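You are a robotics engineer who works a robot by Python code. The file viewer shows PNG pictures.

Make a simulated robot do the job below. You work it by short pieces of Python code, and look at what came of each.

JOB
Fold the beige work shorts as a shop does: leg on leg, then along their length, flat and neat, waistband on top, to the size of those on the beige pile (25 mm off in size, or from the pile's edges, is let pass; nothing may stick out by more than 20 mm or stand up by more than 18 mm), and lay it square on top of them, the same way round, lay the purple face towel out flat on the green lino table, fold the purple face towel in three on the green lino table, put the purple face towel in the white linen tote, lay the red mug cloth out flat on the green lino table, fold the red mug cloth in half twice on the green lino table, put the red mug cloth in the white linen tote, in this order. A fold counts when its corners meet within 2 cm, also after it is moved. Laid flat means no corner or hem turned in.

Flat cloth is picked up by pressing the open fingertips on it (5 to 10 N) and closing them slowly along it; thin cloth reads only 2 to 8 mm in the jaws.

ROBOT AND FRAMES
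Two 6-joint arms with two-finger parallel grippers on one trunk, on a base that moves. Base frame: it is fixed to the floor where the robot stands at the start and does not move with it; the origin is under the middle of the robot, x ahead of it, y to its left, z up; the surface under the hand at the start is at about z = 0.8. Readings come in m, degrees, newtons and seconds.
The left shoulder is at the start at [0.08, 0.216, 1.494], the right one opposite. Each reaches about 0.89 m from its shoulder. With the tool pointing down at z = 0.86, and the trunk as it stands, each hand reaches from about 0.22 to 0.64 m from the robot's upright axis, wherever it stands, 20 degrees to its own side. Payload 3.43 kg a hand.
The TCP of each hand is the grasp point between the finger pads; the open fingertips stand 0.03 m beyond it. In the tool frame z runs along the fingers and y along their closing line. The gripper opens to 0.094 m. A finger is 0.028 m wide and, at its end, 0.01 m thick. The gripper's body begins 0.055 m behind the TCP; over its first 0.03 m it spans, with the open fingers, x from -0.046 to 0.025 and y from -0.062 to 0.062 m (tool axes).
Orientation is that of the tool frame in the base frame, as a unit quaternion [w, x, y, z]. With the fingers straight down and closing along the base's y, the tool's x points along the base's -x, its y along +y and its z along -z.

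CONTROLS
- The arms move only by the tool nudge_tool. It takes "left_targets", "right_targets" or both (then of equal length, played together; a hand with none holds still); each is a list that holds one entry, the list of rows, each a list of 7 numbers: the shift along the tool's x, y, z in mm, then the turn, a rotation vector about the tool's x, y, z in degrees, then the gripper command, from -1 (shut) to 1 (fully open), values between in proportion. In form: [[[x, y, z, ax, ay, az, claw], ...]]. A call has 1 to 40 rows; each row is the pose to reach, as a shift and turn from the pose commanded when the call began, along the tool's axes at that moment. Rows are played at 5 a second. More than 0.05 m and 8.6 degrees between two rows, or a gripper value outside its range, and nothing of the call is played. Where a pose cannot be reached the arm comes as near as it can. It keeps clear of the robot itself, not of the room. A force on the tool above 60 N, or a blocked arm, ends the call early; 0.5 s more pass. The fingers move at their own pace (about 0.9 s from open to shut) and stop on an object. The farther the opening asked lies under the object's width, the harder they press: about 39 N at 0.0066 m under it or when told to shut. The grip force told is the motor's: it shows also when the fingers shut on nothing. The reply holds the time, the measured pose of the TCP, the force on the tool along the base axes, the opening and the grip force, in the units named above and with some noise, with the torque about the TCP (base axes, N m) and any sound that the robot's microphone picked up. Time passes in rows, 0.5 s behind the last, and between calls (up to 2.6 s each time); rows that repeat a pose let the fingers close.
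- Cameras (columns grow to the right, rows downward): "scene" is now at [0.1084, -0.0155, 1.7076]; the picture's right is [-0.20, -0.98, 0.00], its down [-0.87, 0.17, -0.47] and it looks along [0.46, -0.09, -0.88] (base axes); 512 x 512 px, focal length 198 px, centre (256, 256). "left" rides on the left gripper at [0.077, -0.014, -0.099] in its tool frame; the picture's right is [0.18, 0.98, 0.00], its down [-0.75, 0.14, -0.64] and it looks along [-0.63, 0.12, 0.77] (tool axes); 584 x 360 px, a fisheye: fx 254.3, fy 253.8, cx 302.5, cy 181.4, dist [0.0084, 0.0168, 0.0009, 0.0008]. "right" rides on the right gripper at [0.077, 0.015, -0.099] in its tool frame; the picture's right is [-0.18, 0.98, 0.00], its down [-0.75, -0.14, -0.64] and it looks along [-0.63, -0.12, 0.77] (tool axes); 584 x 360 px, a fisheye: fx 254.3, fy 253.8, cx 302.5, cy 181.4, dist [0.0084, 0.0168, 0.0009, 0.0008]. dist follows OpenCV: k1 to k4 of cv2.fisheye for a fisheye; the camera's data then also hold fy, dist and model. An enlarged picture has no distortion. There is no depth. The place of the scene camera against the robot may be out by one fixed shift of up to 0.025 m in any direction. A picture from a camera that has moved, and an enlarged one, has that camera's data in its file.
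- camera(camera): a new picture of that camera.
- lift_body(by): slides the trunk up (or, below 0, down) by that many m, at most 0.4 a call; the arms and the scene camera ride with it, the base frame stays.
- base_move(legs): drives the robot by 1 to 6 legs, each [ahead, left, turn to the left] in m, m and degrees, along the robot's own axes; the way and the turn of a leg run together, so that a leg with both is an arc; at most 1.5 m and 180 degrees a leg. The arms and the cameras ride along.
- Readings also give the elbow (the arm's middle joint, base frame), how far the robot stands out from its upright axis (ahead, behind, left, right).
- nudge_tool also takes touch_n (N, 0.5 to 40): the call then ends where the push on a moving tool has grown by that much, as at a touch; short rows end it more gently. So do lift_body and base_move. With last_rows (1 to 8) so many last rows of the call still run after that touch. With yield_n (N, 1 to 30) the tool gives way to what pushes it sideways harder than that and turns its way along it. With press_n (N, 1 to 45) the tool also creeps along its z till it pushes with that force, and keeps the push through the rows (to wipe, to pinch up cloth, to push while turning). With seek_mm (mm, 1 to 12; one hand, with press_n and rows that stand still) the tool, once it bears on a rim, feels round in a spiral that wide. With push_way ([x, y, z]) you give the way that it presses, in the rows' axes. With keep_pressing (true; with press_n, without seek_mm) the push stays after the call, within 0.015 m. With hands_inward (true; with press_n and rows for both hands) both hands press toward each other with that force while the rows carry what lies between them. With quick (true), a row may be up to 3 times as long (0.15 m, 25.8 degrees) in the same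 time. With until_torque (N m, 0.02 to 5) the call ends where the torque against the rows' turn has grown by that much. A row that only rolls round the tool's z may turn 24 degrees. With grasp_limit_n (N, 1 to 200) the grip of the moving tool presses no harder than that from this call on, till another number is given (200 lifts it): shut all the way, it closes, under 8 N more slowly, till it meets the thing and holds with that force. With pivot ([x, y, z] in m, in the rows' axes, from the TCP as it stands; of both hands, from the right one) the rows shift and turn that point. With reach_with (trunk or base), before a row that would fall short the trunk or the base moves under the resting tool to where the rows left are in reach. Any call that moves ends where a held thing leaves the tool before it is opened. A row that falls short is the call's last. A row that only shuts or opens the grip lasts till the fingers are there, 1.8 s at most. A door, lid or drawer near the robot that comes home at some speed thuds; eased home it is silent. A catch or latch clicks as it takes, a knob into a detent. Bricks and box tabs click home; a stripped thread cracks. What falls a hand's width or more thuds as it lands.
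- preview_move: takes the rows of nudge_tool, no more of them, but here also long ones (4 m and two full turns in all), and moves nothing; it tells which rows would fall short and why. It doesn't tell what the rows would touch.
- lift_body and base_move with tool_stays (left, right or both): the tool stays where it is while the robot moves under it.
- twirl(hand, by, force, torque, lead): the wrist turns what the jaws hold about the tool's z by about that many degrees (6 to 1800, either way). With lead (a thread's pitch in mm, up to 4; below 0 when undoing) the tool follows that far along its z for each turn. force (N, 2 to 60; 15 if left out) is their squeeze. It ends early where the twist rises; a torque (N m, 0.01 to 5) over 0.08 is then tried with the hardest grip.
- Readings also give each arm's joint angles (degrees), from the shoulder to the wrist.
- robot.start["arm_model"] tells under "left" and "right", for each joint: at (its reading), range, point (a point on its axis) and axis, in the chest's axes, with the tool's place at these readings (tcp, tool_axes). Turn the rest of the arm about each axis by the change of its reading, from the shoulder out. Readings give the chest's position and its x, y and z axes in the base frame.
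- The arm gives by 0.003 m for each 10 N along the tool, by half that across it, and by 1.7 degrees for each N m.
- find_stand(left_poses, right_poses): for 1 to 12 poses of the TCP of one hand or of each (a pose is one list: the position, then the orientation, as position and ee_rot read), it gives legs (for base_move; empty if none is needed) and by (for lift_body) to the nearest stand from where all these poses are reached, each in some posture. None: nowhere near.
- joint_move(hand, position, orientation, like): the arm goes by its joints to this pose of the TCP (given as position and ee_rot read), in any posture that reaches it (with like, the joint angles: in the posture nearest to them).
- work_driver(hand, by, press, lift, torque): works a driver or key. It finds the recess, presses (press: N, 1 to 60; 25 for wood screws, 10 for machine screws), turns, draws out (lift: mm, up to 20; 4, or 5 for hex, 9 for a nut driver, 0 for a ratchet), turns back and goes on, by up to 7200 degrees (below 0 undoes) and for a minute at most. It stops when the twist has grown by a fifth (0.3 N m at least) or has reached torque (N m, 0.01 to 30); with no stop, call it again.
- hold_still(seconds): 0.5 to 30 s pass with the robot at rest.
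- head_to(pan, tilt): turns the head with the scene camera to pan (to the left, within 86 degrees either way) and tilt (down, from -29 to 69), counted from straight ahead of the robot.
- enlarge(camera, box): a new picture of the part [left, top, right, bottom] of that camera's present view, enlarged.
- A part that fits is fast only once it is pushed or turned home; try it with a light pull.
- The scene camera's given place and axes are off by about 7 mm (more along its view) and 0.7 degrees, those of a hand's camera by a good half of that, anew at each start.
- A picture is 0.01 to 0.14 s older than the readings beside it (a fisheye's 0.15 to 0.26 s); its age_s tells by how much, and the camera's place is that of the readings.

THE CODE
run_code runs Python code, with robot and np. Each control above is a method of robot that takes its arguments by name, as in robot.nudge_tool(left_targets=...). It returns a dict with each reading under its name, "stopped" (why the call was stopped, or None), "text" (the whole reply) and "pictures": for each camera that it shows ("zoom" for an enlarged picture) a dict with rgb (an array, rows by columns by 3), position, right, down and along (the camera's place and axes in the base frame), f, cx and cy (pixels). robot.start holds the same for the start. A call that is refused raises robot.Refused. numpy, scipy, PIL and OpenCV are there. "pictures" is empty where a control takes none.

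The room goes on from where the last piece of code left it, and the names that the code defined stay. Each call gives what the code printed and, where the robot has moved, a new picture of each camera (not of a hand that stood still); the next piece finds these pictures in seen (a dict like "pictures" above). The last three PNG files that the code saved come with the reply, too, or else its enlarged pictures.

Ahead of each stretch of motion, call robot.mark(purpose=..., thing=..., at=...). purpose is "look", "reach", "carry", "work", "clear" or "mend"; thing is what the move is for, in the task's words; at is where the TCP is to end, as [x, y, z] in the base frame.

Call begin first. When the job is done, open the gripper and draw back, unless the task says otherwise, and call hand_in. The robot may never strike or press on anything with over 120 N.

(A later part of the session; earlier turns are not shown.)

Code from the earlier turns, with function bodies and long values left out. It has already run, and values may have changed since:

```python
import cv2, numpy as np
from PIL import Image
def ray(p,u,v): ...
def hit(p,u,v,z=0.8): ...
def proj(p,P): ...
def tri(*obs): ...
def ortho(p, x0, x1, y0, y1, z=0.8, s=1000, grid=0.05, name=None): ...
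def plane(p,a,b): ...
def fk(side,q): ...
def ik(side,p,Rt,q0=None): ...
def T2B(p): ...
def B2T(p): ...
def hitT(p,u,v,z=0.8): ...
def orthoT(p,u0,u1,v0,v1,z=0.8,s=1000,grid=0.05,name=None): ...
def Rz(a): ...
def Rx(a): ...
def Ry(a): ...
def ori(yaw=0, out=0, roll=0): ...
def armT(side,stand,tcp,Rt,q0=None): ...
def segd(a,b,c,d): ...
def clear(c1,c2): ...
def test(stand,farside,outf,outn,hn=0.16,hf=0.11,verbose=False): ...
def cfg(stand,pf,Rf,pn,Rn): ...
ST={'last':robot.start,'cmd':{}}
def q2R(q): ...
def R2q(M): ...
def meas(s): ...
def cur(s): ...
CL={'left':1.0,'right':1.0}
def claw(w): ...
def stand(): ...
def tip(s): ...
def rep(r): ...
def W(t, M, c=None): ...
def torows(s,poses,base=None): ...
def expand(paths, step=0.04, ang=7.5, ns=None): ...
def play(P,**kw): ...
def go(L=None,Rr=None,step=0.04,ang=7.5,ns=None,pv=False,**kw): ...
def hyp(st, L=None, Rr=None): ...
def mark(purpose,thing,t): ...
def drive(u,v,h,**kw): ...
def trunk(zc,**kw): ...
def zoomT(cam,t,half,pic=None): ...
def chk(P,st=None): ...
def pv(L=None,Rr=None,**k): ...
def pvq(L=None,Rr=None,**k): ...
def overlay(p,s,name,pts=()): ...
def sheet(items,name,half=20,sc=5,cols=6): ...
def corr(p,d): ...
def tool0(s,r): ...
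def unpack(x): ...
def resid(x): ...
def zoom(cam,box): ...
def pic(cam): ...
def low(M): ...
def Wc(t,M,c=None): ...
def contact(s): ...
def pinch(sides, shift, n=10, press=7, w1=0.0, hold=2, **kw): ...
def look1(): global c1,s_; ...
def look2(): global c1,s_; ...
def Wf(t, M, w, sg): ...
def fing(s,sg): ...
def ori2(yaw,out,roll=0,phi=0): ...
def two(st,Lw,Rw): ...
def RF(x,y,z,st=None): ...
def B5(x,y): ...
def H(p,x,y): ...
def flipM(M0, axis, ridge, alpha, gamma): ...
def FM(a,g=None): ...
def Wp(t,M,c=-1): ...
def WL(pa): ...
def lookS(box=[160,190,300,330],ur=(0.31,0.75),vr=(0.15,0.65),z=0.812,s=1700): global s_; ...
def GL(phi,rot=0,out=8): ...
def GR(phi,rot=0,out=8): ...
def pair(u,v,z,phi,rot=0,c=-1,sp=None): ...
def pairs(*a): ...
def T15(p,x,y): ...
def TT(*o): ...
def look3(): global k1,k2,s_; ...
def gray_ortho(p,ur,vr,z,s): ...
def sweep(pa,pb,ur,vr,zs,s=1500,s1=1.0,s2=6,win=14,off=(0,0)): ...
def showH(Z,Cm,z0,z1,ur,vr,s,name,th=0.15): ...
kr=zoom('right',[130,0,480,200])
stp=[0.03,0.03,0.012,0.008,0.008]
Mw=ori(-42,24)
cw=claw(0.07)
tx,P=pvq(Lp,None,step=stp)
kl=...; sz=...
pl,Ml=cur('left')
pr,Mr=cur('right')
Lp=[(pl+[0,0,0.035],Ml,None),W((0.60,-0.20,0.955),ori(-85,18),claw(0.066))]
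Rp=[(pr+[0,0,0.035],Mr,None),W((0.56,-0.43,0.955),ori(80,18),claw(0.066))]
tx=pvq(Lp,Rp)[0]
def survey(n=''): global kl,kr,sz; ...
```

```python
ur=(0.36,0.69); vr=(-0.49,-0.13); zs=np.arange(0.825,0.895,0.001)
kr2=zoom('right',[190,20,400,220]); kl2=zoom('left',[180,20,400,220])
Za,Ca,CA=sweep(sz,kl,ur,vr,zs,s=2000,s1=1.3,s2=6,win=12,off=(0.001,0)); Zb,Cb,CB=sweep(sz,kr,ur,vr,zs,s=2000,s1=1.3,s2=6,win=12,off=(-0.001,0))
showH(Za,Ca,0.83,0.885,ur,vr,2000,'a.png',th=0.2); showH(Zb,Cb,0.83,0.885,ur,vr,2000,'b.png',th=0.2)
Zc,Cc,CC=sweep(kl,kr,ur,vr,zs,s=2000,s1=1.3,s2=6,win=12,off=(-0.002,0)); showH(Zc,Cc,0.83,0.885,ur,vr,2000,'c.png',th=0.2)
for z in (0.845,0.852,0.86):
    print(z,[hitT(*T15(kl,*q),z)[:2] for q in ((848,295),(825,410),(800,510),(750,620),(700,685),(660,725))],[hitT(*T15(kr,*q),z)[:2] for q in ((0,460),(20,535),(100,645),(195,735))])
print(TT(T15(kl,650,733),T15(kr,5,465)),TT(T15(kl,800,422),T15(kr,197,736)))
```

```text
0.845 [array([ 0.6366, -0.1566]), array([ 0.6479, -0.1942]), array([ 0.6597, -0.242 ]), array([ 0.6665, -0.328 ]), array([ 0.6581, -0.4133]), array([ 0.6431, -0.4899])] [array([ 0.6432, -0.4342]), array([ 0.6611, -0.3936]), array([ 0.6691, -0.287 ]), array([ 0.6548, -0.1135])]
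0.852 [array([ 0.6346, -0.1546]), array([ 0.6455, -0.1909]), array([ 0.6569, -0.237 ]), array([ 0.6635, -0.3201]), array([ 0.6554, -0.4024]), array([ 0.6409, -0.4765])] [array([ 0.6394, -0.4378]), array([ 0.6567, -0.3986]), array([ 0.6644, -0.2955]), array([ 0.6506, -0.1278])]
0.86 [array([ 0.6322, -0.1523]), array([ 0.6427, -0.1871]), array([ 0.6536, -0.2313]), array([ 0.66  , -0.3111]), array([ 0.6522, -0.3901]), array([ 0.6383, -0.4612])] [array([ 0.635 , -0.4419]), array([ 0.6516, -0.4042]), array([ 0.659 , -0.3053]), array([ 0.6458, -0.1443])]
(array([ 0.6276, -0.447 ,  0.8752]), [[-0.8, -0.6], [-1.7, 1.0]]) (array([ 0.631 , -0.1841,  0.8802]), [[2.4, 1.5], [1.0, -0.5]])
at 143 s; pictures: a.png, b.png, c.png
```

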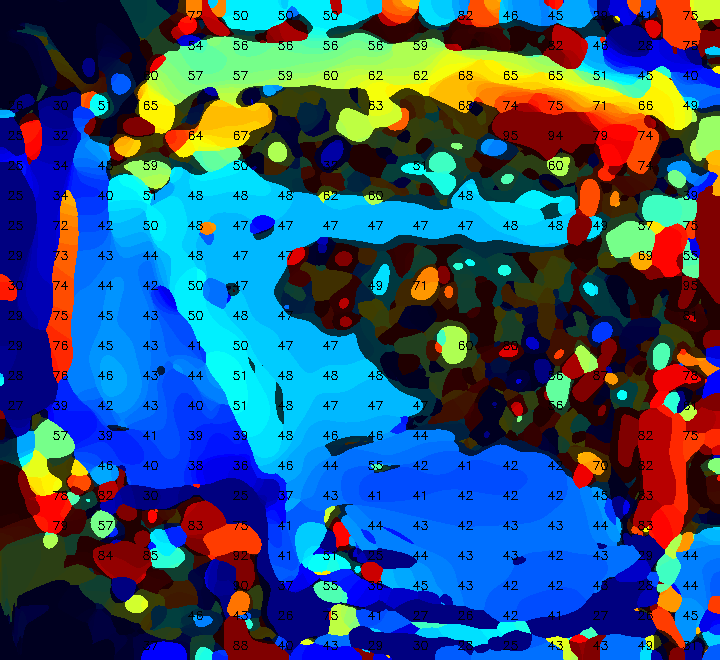

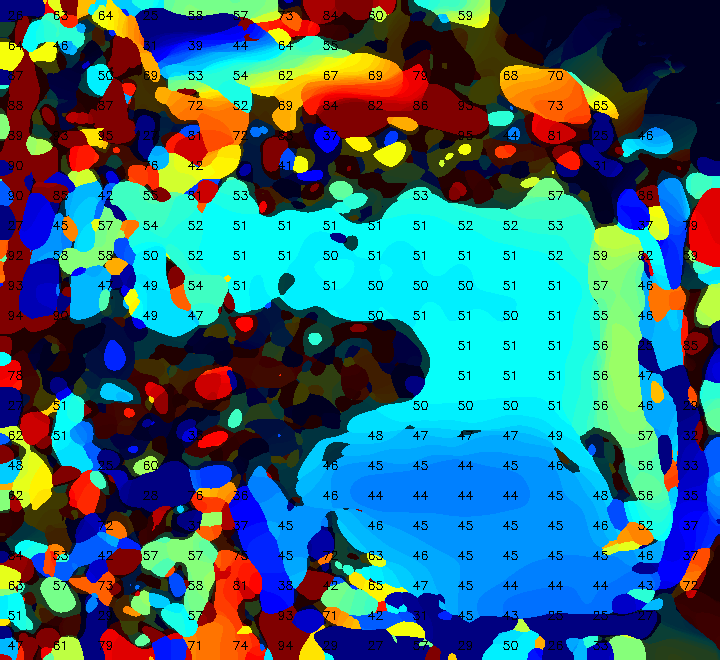

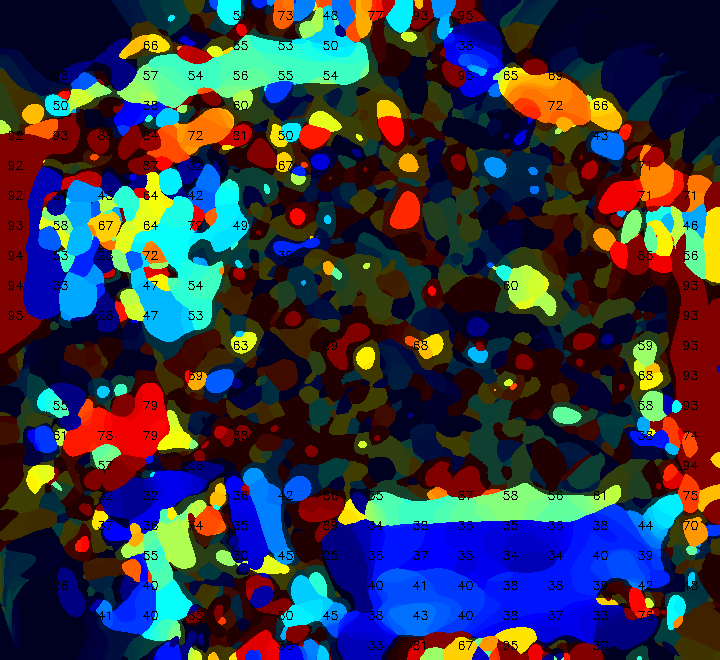

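```python
ML0=ori(-43,27); MR0=ori(43,27)
MLp=ori(-137,27,2); MRp=ori(137,27,-1)
print(FM(180)[0]-ori(-137,27), MLp[:,1], MRp[:,1])
dl=np.array([-0.68,0.73,0]); dr=np.array([-0.68,-0.73,0])
tl=np.array([0.389,-0.285,0])-dl*0.024; tr=np.array([0.392,-0.466,0])-dr*0.024+np.array([0.73,-0.68,0])*0.003
print(tl,tr)
c56=claw(0.056)
Lp=[Wc((0.49,-0.25,0.92),ori(-112,24),c56),Wc(tl+[0,0,0.872],MLp,c56)]
Rp=[Wc((0.47,-0.45,0.92),ori(108,24),c56),Wc(tr+[0,0,0.872],MRp,c56)]
VL,VR=-0.312,-0.436
def WL(pa): return [Wp((u,VL,z),FM(*a)[0]) for u,z,*a in pa],[Wp((u,VR,z),FM(*a)[1]) for u,z,*a in pa]
up=[(0.42,0.84,180,180),(0.47,0.93,140,130),(0.49,1.10,100,90),(0.45,1.30,90,85),(0.54,1.19,90,75),(0.635,1.08,90,65),(0.52,0.955,120,108),(0.42,0.85,175,170)]
L1,R1=WL(up)
for a,b,x in zip(L1,R1,up): print(x,end=' '); two(stand(),a,b)
print(pvq(Lp,Rp)[0])
a={'left_targets':[torows('left',Lp+L1)],'right_targets':[torows('right',Rp+R1)]}
print(robot.preview_move(**a)['text'])
```

```text
[[-0.  0. -0.]
 [ 0.  0.  0.]
 [-0. -0.  0.]] [ 0.6816 -0.7309  0.0349] [-0.6819 -0.7312 -0.0175]
[ 0.4053 -0.3025  0.    ] [ 0.4105 -0.4505  0.    ]
(0.42, 0.84, 180, 180) L [ -16.   20.   72.   24. -105. -117.] 0.0 R [  -6.   17.   76.   21. -111. -127.] 0.0 clear 0.063 elb 1.08
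(0.47, 0.93, 140, 130) L [  -1.   23.   69.   58. -105. -118.] 0.0 R [   9.   25.   66.   56. -114. -125.] 0.0 clear 0.160 elb 1.09
(0.49, 1.1, 100, 90) L [  3.  17.  98.  76. -96. -76.] 0.0 R [  14.   20.   94.   80. -107.  -79.] 0.0 clear 0.189 elb 1.07
(0.45, 1.3, 90, 85) L [   3.   30.  121.   81. -103.  -33.] 0.0 R [  16.   32.  117.   92. -109.  -36.] 0.0 clear 0.189 elb 1.12
(0.54, 1.19, 90, 75) L [  2.  24. 105.  71. -90. -60.] 0.0 R [ 13.  26. 101.  78. -99. -64.] 0.0 clear 0.185 elb 1.09
(0.635, 1.08, 90, 65) L [  1.  26.  78.  72. -72. -88.] 0.0 R [ 11.  29.  74.  75. -82. -92.] 0.0 clear 0.177 elb 1.10
(0.52, 0.955, 120, 108) L [   2.   26.   61.   69.  -97. -114.] 0.0 R [  12.   29.   56.   67. -106. -120.] 0.0 clear 0.183 elb 1.10
(0.42, 0.85, 175, 170) L [ -13.   17.   76.   30. -104. -120.] 0.0 R [  -2.   16.   79.   27. -111. -130.] 0.0 clear 0.085 elb 1.08
right hand would fall short: row 7, 8 (row 7: joint 5 at its end (1 is at the shoulder); short by 0.007 m and 3.0 degrees; the last pose is in reach with the trunk moved 
right hand would fall short: row 2 (row 2: joint 5 at its end (1 is at the shoulder); short by 0.025 m and 9.0 degrees; another posture of the arm reaches the last pose; with reach_with the robot looks for a place from which the rows are in reach)
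at 143 s; pictures: scene
```

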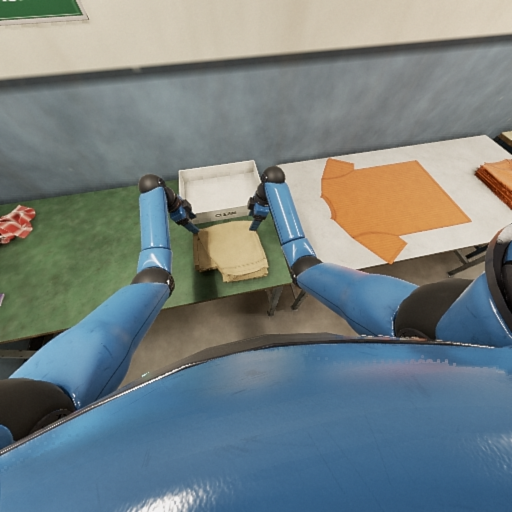

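```python
ML0=ori(-47,25); MR0=ori(55,24); rL=Rz(-47)@[1,0,0]; rR=Rz(55)@[1,0,0]
MLp=ori(-133,25,2); MRp=ori(125,24,-1)
dl=-(Rz(-133)@[0,1,0]); dr=Rz(125)@[0,1,0]; print(dl,dr)
tl=np.array([0.389,-0.285,0])-dl*0.024; tr=np.array([0.392,-0.466,0])-dr*0.024+Rz(125)@[0.002,0,0]
Lp=[Wc((0.49,-0.25,0.91),ori(-110,22),c56),Wc(tl+[0,0,0.87],MLp,c56)]
Rp=[Wc((0.47,-0.45,0.905),ori(102,20),c56),Wc(tr+[0,0,0.87],MRp,c56)]
up=[(0.42,0.84,180,180),(0.445,0.885,160,148),(0.47,0.935,135,120),(0.49,1.10,100,85),(0.45,1.30,90,80),(0.54,1.19,90,75),(0.635,1.08,90,65),(0.52,0.955,120,105),(0.42,0.85,172,165)]
L1,R1=WL(up)
for a,b,x in zip(L1,R1,up): print(x,end=' '); two(stand(),a,b)
tx=pvq(Lp,Rp)[0]; print(tx)
a={'left_targets':[torows('left',Lp+L1)],'right_targets':[torows('right',Rp+R1)]}
t2=robot.preview_move(**a)['text']; print(t2)
if tx.startswith('every') and t2.startswith('every'):
    mark('mend','beige work shorts',tl+[0,0,0.895]); go(Lp,Rp)
    a1=zoom('left',[170,10,440,280]); a2=zoom('right',[170,10,440,280]); sz=zoom('scene',[195,240,285,310])
```

```text
[-0.7314  0.682  -0.    ] [-0.8192 -0.5736  0.    ]
(0.42, 0.84, 180, 180) L [ -17.   18.   75.   23. -104. -112.] 0.0 R [  -5.   13.   82.   22. -107. -116.] 0.0 clear 0.062 elb 1.08
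(0.445, 0.885, 160, 148) L [  -7.   16.   80.   42. -101. -119.] 0.0 R [   3.   13.   86.   39. -106. -120.] 0.0 clear 0.121 elb 1.07
(0.47, 0.935, 135, 120) L [  -1.   17.   79.   59.  -99. -113.] 0.0 R [   9.   15.   86.   53. -105. -113.] 0.0 clear 0.158 elb 1.07
(0.49, 1.1, 100, 85) L [  2.  15. 105.  69. -94. -74.] 0.0 R [  11.   18.  107.   66. -107.  -75.] 0.0 clear 0.172 elb 1.07
(0.45, 1.3, 90, 80) L [   2.   31.  125.   74. -106.  -32.] 0.0 R [  13.   35.  124.   81. -115.  -34.] 14.3 clear 0.170 elb 1.12
(0.54, 1.19, 90, 75) L [  1.  26. 106.  66. -94. -58.] 0.0 R [  10.   30.  106.   65. -107.  -61.] 0.0 clear 0.169 elb 1.10
(0.635, 1.08, 90, 65) L [  0.  27.  81.  64. -74. -84.] 0.0 R [  8.  29.  83.  59. -86. -86.] 0.0 clear 0.162 elb 1.10
(0.52, 0.955, 120, 105) L [   1.   22.   71.   65.  -93. -109.] 0.0 R [  10.   21.   77.   58. -101. -108.] 0.0 clear 0.169 elb 1.09
(0.42, 0.85, 172, 165) L [ -12.   14.   80.   31. -101. -117.] 0.0 R [  -1.   10.   86.   29. -105. -120.] 0.0 clear 0.091 elb 1.07
every row is in reach
right hand would fall short: row 7 (row 7: joint 5 at its end (1 is at the shoulder); short by 0.072 m and 2.0 degrees; another posture of the arm reaches the last pose; with reach_with the robot looks for a place from which the rows are in reach)
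at 143 s; pictures: scene
```

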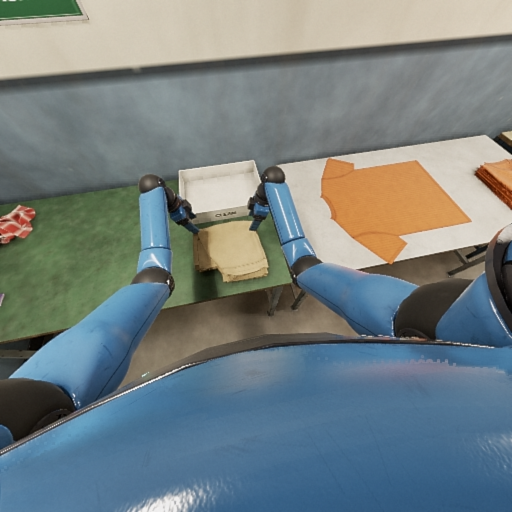

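```python
up=[(0.42,0.84,180,180),(0.445,0.885,160,148),(0.47,0.935,135,120),(0.49,1.10,98,78),(0.45,1.30,88,62),(0.54,1.19,88,62),(0.635,1.08,90,65),(0.52,0.955,120,105),(0.42,0.85,172,165)]
L1,R1=WL(up)
a={'left_targets':[torows('left',Lp+L1)],'right_targets':[torows('right',Rp+R1)]}
t2=robot.preview_move(**a)['text']; print(t2)
if t2.startswith('every'):
    mark('mend','beige work shorts',tl+[0,0,0.895]); go(Lp,Rp)
    a1=zoom('left',[170,10,440,280]); a2=zoom('right',[170,10,440,280]); sz=zoom('scene',[195,240,285,310])
```

```text
every row is in reach
t 145.4 stopped: None | stand [-0.048 -0.325 -0.432  1.41 ]
  left tip [ 0.3987 -0.3106  0.8753] F [ 2.8 -0.4  1.1] w 0.0551 g 0.0 q [-15.6, 14.3, 0.0, 85.9, 24.4, -108.7, -111.1]
  right tip [ 0.402  -0.4396  0.8743] F [1.7 0.1 1.2] w 0.0558 g 0.0 q [-3.4, 11.0, 0.0, 90.7, 22.4, -112.3, -115.6]
   left joints allow a turn about the tool's z of: [60.0, -280.0] / right joints allow a turn about the tool's z of: [280.0, -50.0]
at 145 s; pictures: scene, right, left, 285_zoom.png, 286_zoom.png, 287_zoom.png
```

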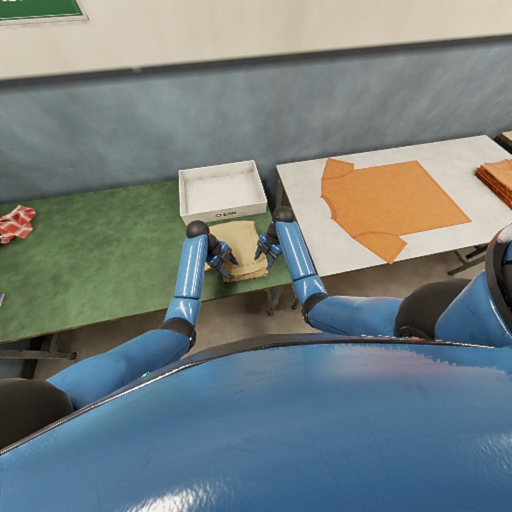

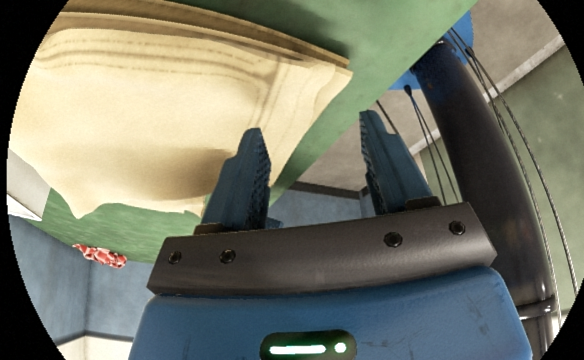

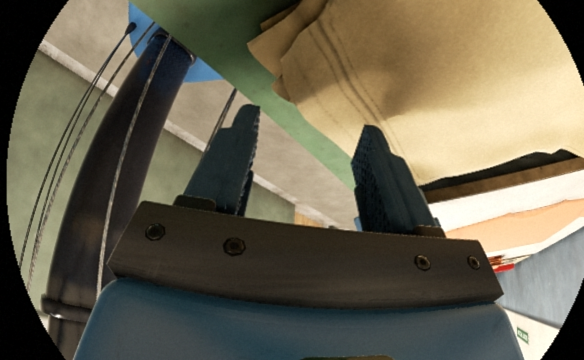

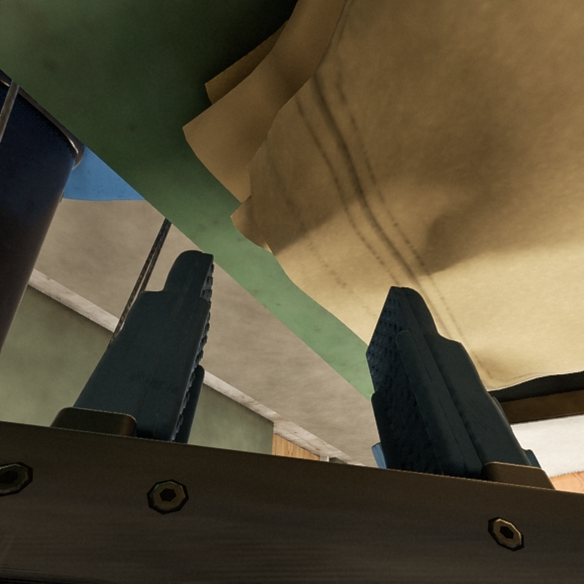

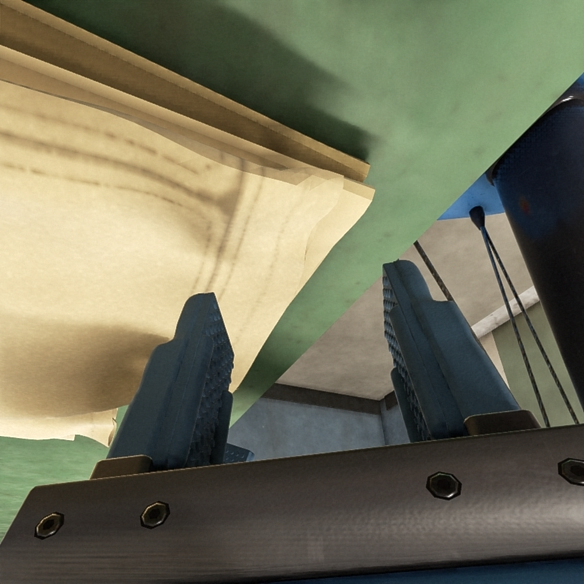

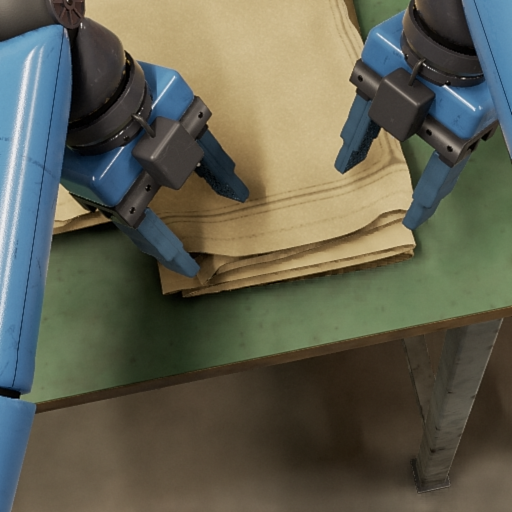

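```python
for z in (0.84,0.845,0.85): print(z,'B',hitT(a1,230,217,z),'A',hitT(a1,251,163,z),hitT(a1,247,198,z),'C',hitT(a2,343,177,z),hitT(a2,300,178,z))
print('pile',hitT(a1,182,127,0.825),hitT(a2,375,190,0.825))
print(fing('left',-1),fing('right',1))
```

```text
0.84 B [ 0.382  -0.2917  0.84  ] A [ 0.4017 -0.2786  0.84  ] [ 0.3924 -0.2884  0.84  ] C [ 0.4002 -0.4701  0.84  ] [ 0.4132 -0.4641  0.84  ]
0.845 B [ 0.3855 -0.2884  0.845 ] A [ 0.4044 -0.2758  0.845 ] [ 0.3955 -0.2852  0.845 ] C [ 0.4028 -0.4732  0.845 ] [ 0.4153 -0.4675  0.845 ]
0.85 B [ 0.389  -0.2851  0.85  ] A [ 0.407  -0.2731  0.85  ] [ 0.3985 -0.282   0.85  ] C [ 0.4054 -0.4764  0.85  ] [ 0.4174 -0.4709  0.85  ]
pile [ 0.3824 -0.2647  0.825 ] [ 0.3777 -0.4608  0.825 ]
[ 0.3873 -0.2827  0.8685] [ 0.3866 -0.466   0.8681]
at 145 s; pictures: none, as the robot has not moved
```

```python
tl2=tl+dl*0.003; tr2=tr+np.array([0.002,-0.002,0])
mark('mend','beige work shorts',tl2+[0,0,0.865])
go([Wc(tl2+[0,0,0.85],MLp),Wc(tl2+[0,0,0.833],MLp)],[Wc(tr2+[0,0,0.85],MRp),Wc(tr2+[0,0,0.833],MRp)],step=[0.012,0.003],touch_n=6)
print(fing('left',-1),fing('left',1),fing('right',1),fing('right',-1))
a1=zoom('left',[190,30,430,270]); a2=zoom('right',[190,30,430,270])
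```

```text
t 148.1 stopped: stopped in row 8 (right hand): the force on the tool changed by as much as was asked; the commanded pose now lies on the row's line, as far along as the tool got | stand [-0.049 -0.325 -0.432  1.41 ]
  left tip [ 0.396  -0.3089  0.8423] F [ 1.6 -1.6  3.7] w 0.0551 g 0.0 q [-15.4, 13.8, 0.0, 80.7, 23.8, -103.4, -113.7]
  right tip [ 0.4048 -0.4422  0.8429] F [1.7 1.3 4.1] w 0.0558 g 0.1 q [-3.0, 11.2, 0.0, 84.7, 21.6, -107.0, -118.3]
   left joints allow a turn about the tool's z of: [50.0, -280.0] / right joints allow a turn about the tool's z of: [290.0, -50.0] / stopped in row 8 (right hand): the force on the tool changed by as much as was asked; the commanded pose now lies on the row's line, as far along as the tool got
[ 0.3846 -0.2811  0.8354] [ 0.425  -0.3185  0.8375] [ 0.3894 -0.4686  0.8366] [ 0.4351 -0.4367  0.8379]
at 148 s; pictures: scene, right, left, 290_zoom.png, 291_zoom.png
```

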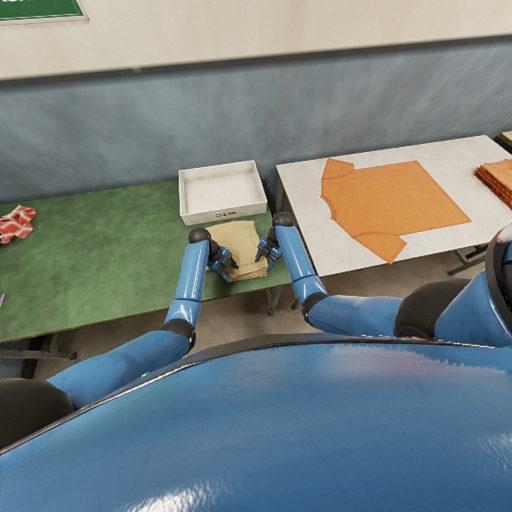

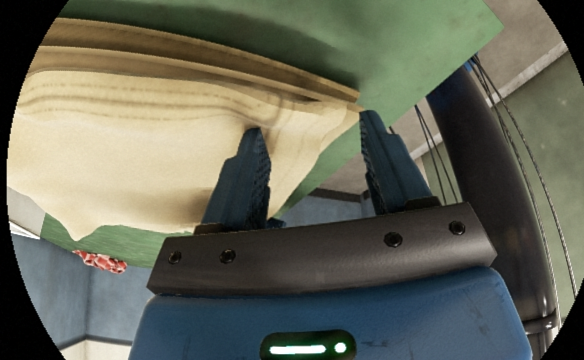

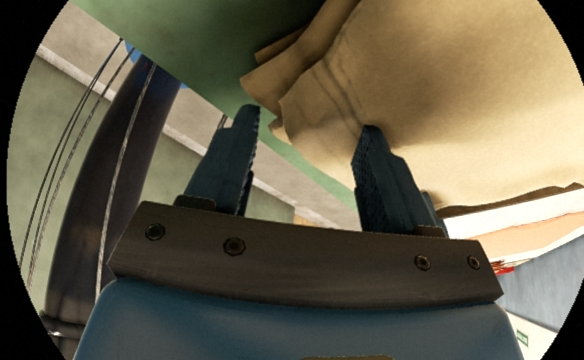

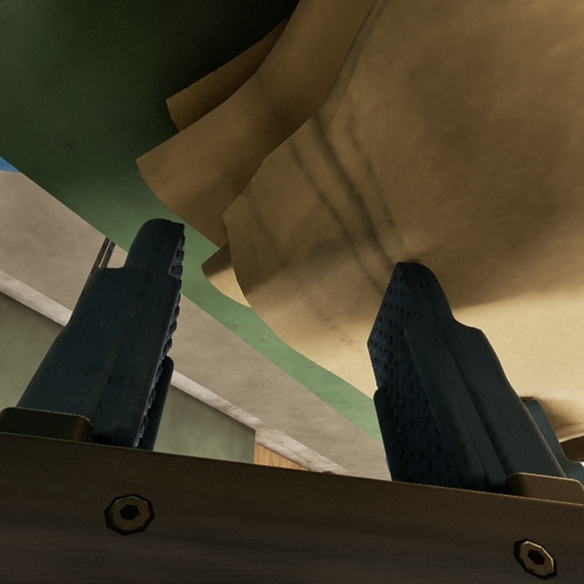

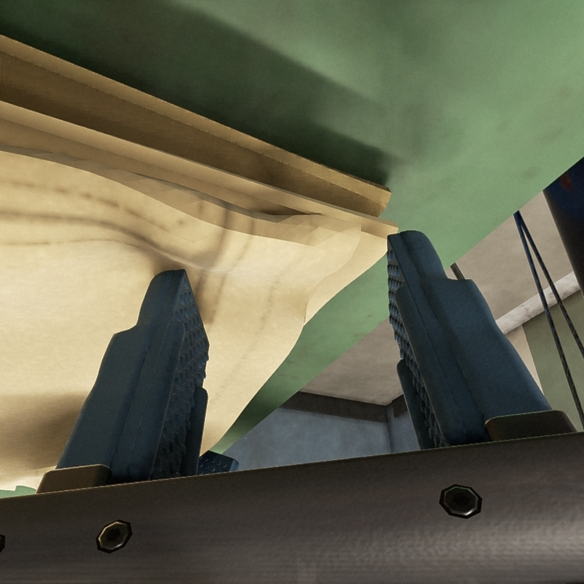

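```python
CL['left']=claw(ST['last']['left_gripper_width']); CL['right']=claw(ST['last']['right_gripper_width'])
pinch(('left','right'),{'left':21,'right':-21},press=6)
a1=zoom('left',[190,30,430,270]); a2=zoom('right',[190,30,430,270]); sz=zoom('scene',[195,240,285,310])
print(contact('left'),contact('right'))
```

```text
t 151.1 stopped: None | stand [-0.05  -0.325 -0.426  1.41 ]
  left tip [ 0.4106 -0.3231  0.8429] F [-2.1  1.1  5.4] w 0.0053 g 6.2 q [-16.5, 17.1, 0.0, 76.0, 23.9, -101.8, -113.1]
  right tip [ 0.4202 -0.4292  0.8432] F [-0.7  1.3  5.7] w 0.004 g 39.4 q [-4.4, 14.1, 0.0, 80.7, 22.0, -105.5, -117.2]
   left joints allow a turn about the tool's z of: [50.0, -280.0] / right joints allow a turn about the tool's z of: [290.0, -50.0]
[ 0.4193 -0.3139  0.8369] [ 0.4276 -0.4396  0.8375]
at 151 s; pictures: scene, right, left, 294_zoom.png, 295_zoom.png, 296_zoom.png
```

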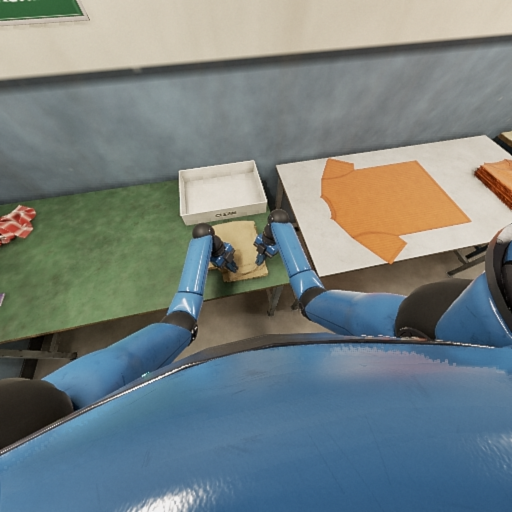

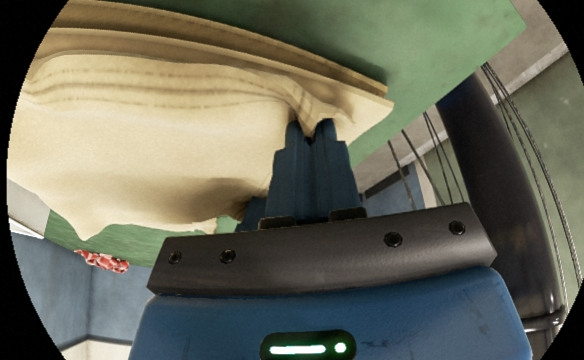

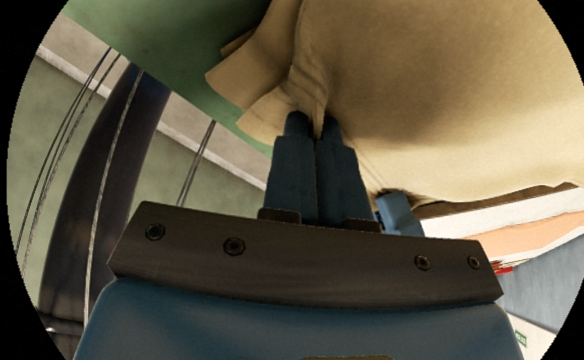

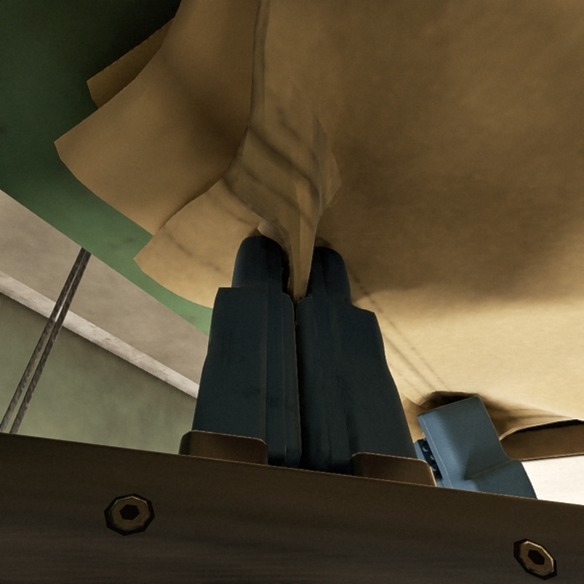

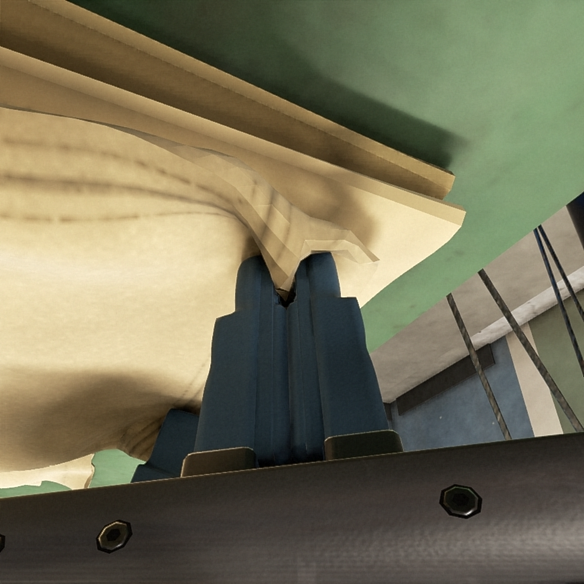

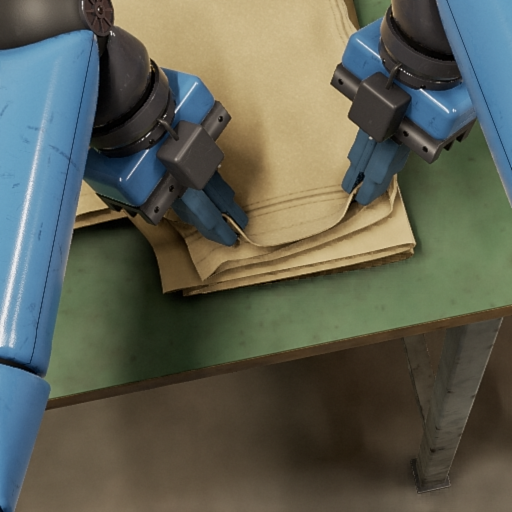

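```python
pl,Ml=cur('left'); pr,Mr=cur('right')
mark('mend','beige work shorts',pl+[-0.022,0.002,0.01])
go([(pl+[-0.002,0,0.009],Ml,-1),(pl+[-0.022,0.003,0.01],Ml,-1)],[(pr+[-0.002,0,0.009],Mr,-1),(pr+[-0.02,0.002,0.01],Mr,-1)],step=0.005)
sz=zoom('scene',[185,205,280,300]); orthoT(sz,0.33,0.72,-0.53,-0.1,0.845,s=2000,grid=0.02,name='a.png')
kl=zoom('left',[420,60,584,224]); kr=zoom('right',[0,60,180,240])
Image.fromarray(kl['rgb']).save('b.png');Image.fromarray(kr['rgb']).save('c.png')
```

```text
t 152.9 stopped: None | stand [-0.049 -0.326 -0.432  1.41 ]
  left tip [ 0.3892 -0.3207  0.8497] F [ 1.9 -2.3 -1.3] w 0.005 g 6.0 q [-17.0, 13.2, 0.0, 82.9, 24.3, -104.1, -111.5]
  right tip [ 0.4011 -0.427   0.8507] F [1.8 0.5 2. ] w 0.004 g 39.1 q [-5.0, 10.7, 0.0, 86.7, 22.3, -107.7, -115.6]
   left joints allow a turn about the tool's z of: [60.0, -280.0] / right joints allow a turn about the tool's z of: [280.0, -50.0]
at 153 s; pictures: scene, right, left, a.png, b.png, c.png
```

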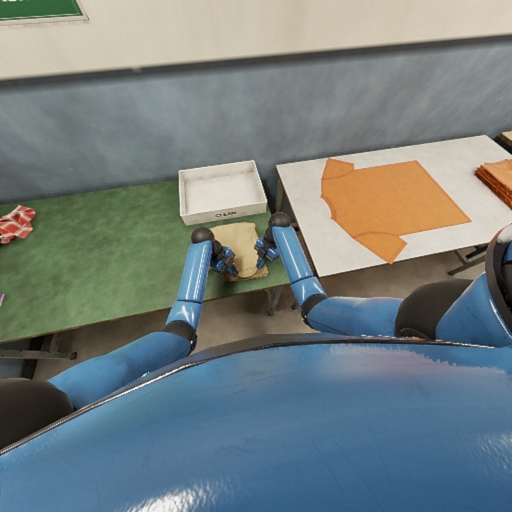

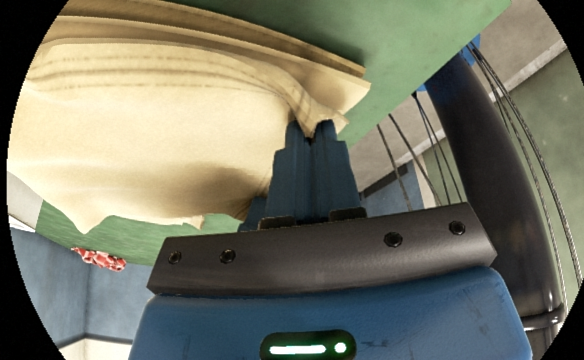

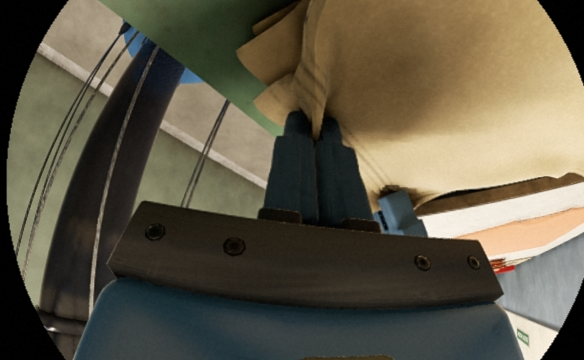

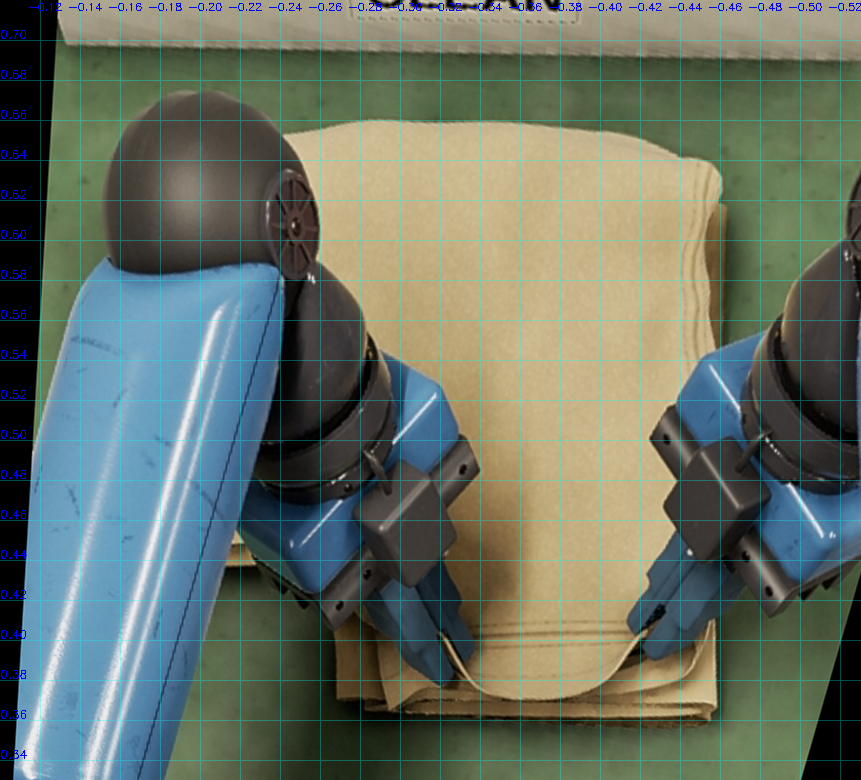

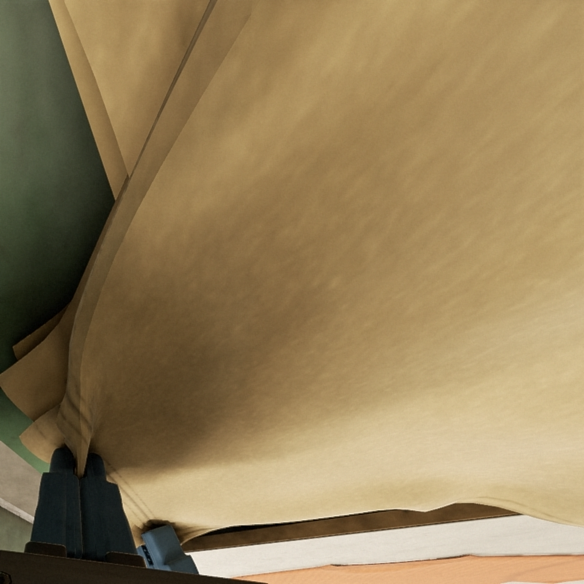

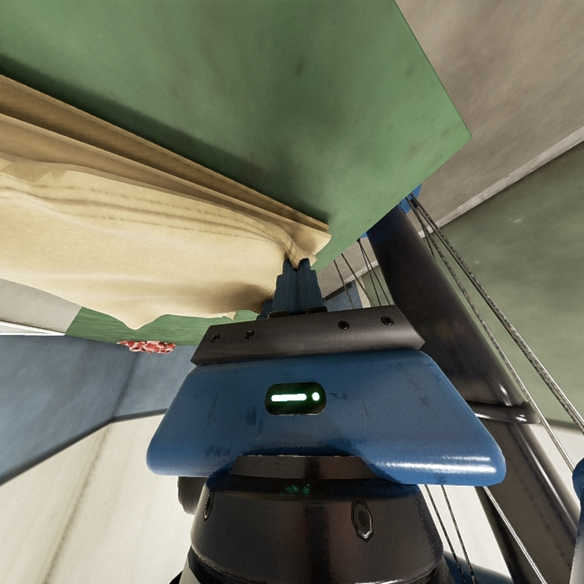

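```python
def hitV(p,x,y,v):
    o=B2T(p['position']); d=B2T(ray(p,x,y)); return o+d*(v-o[1])/d[1]
def hitU(p,x,y,u):
    o=B2T(p['position']); d=B2T(ray(p,x,y)); return o+d*(u-o[0])/d[0]
pr_=pic('right'); pl_=pic('left')
def crop(p,box,name,sc=6):
    Image.fromarray(p['rgb'][box[1]:box[3],box[0]:box[2]]).resize(((box[2]-box[0])*sc,(box[3]-box[1])*sc),Image.BICUBIC).save(name)
crop(pr_,[10,170,230,270],'a.png',5); crop(pl_,[420,140,584,230],'b.png',6)
print(hitV(pr_,88,234,-0.185),hitV(pr_,105,217,-0.195),hitV(pr_,150,222,-0.215))
```

```text
[ 0.6051 -0.185   0.8796] [ 0.5817 -0.195   0.8551] [ 0.5149 -0.215   0.8572]
at 153 s; pictures: a.png, b.png
```

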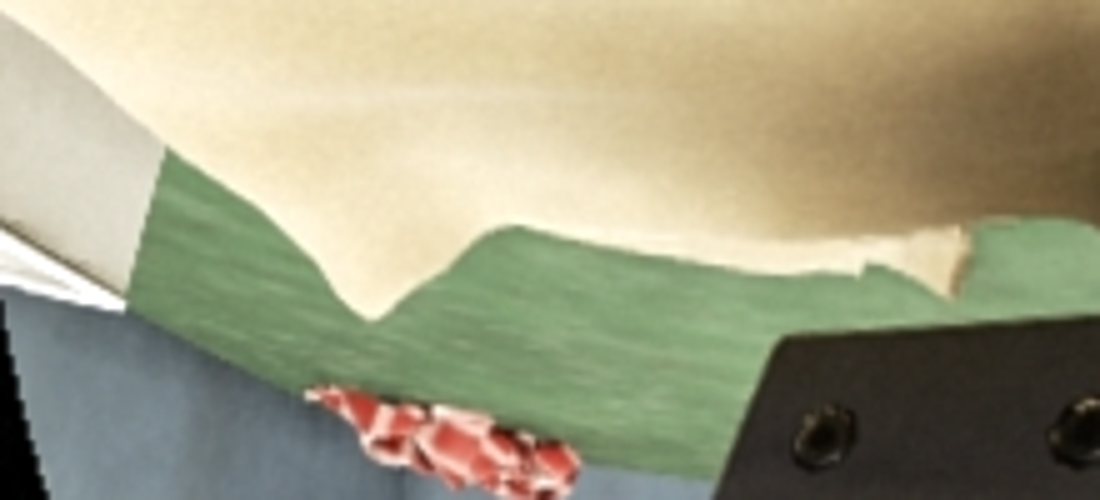

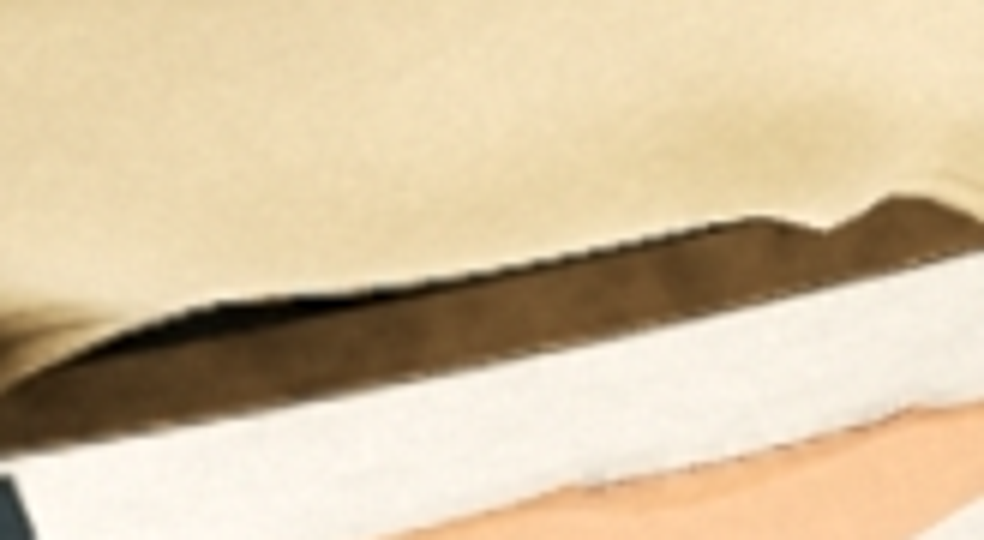

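```python
pl,Ml=cur('left'); pr,Mr=cur('right')
Lp=[(pl+dl*0.026+[0,0,0.003],Ml,claw(0.056)),(pl+dl*0.026+[0.008,0,0.028],Ml,None),W((0.47,-0.25,0.925),ori(-108,20)),W((0.575,-0.20,0.93),ori(-88,16),claw(0.04))]
Rp=[(pr+dr*0.026+[0,0,0.003],Mr,claw(0.056)),(pr+dr*0.026+[0.012,0,0.022],ori(118,23),None),W((0.47,-0.44,0.915),ori(100,18)),W((0.575,-0.43,0.93),ori(86,16),claw(0.04))]
tx=pvq(Lp,Rp,ns=[5,0,0,0])[0]; print(tx)
if tx.startswith('every'):
    mark('clear','beige work shorts',Lp[-1][0]); go(Lp,Rp,ns=[5,0,0,0]); survey()
```

```text
every row is in reach
t 156.1 stopped: None | stand [-0.049 -0.326 -0.432  1.41 ]
  left tip [ 0.5756 -0.2005  0.9278] F [ 1.3 -1.1  0.4] w 0.0406 g 0.1 q [-2.2, 31.8, 0.0, 70.5, 16.3, -100.4, -82.1]
  right tip [ 0.5755 -0.4296  0.928 ] F [1.6 1.4 0.6] w 0.0403 g 0.1 q [-5.5, 32.5, 0.0, 69.4, 15.8, -99.1, -78.2]
   left joints allow a turn about the tool's z of: [90.0, -250.0] / right joints allow a turn about the tool's z of: [250.0, -90.0]
at 156 s; pictures: scene, right, left, a.png, b.png, c.png
```

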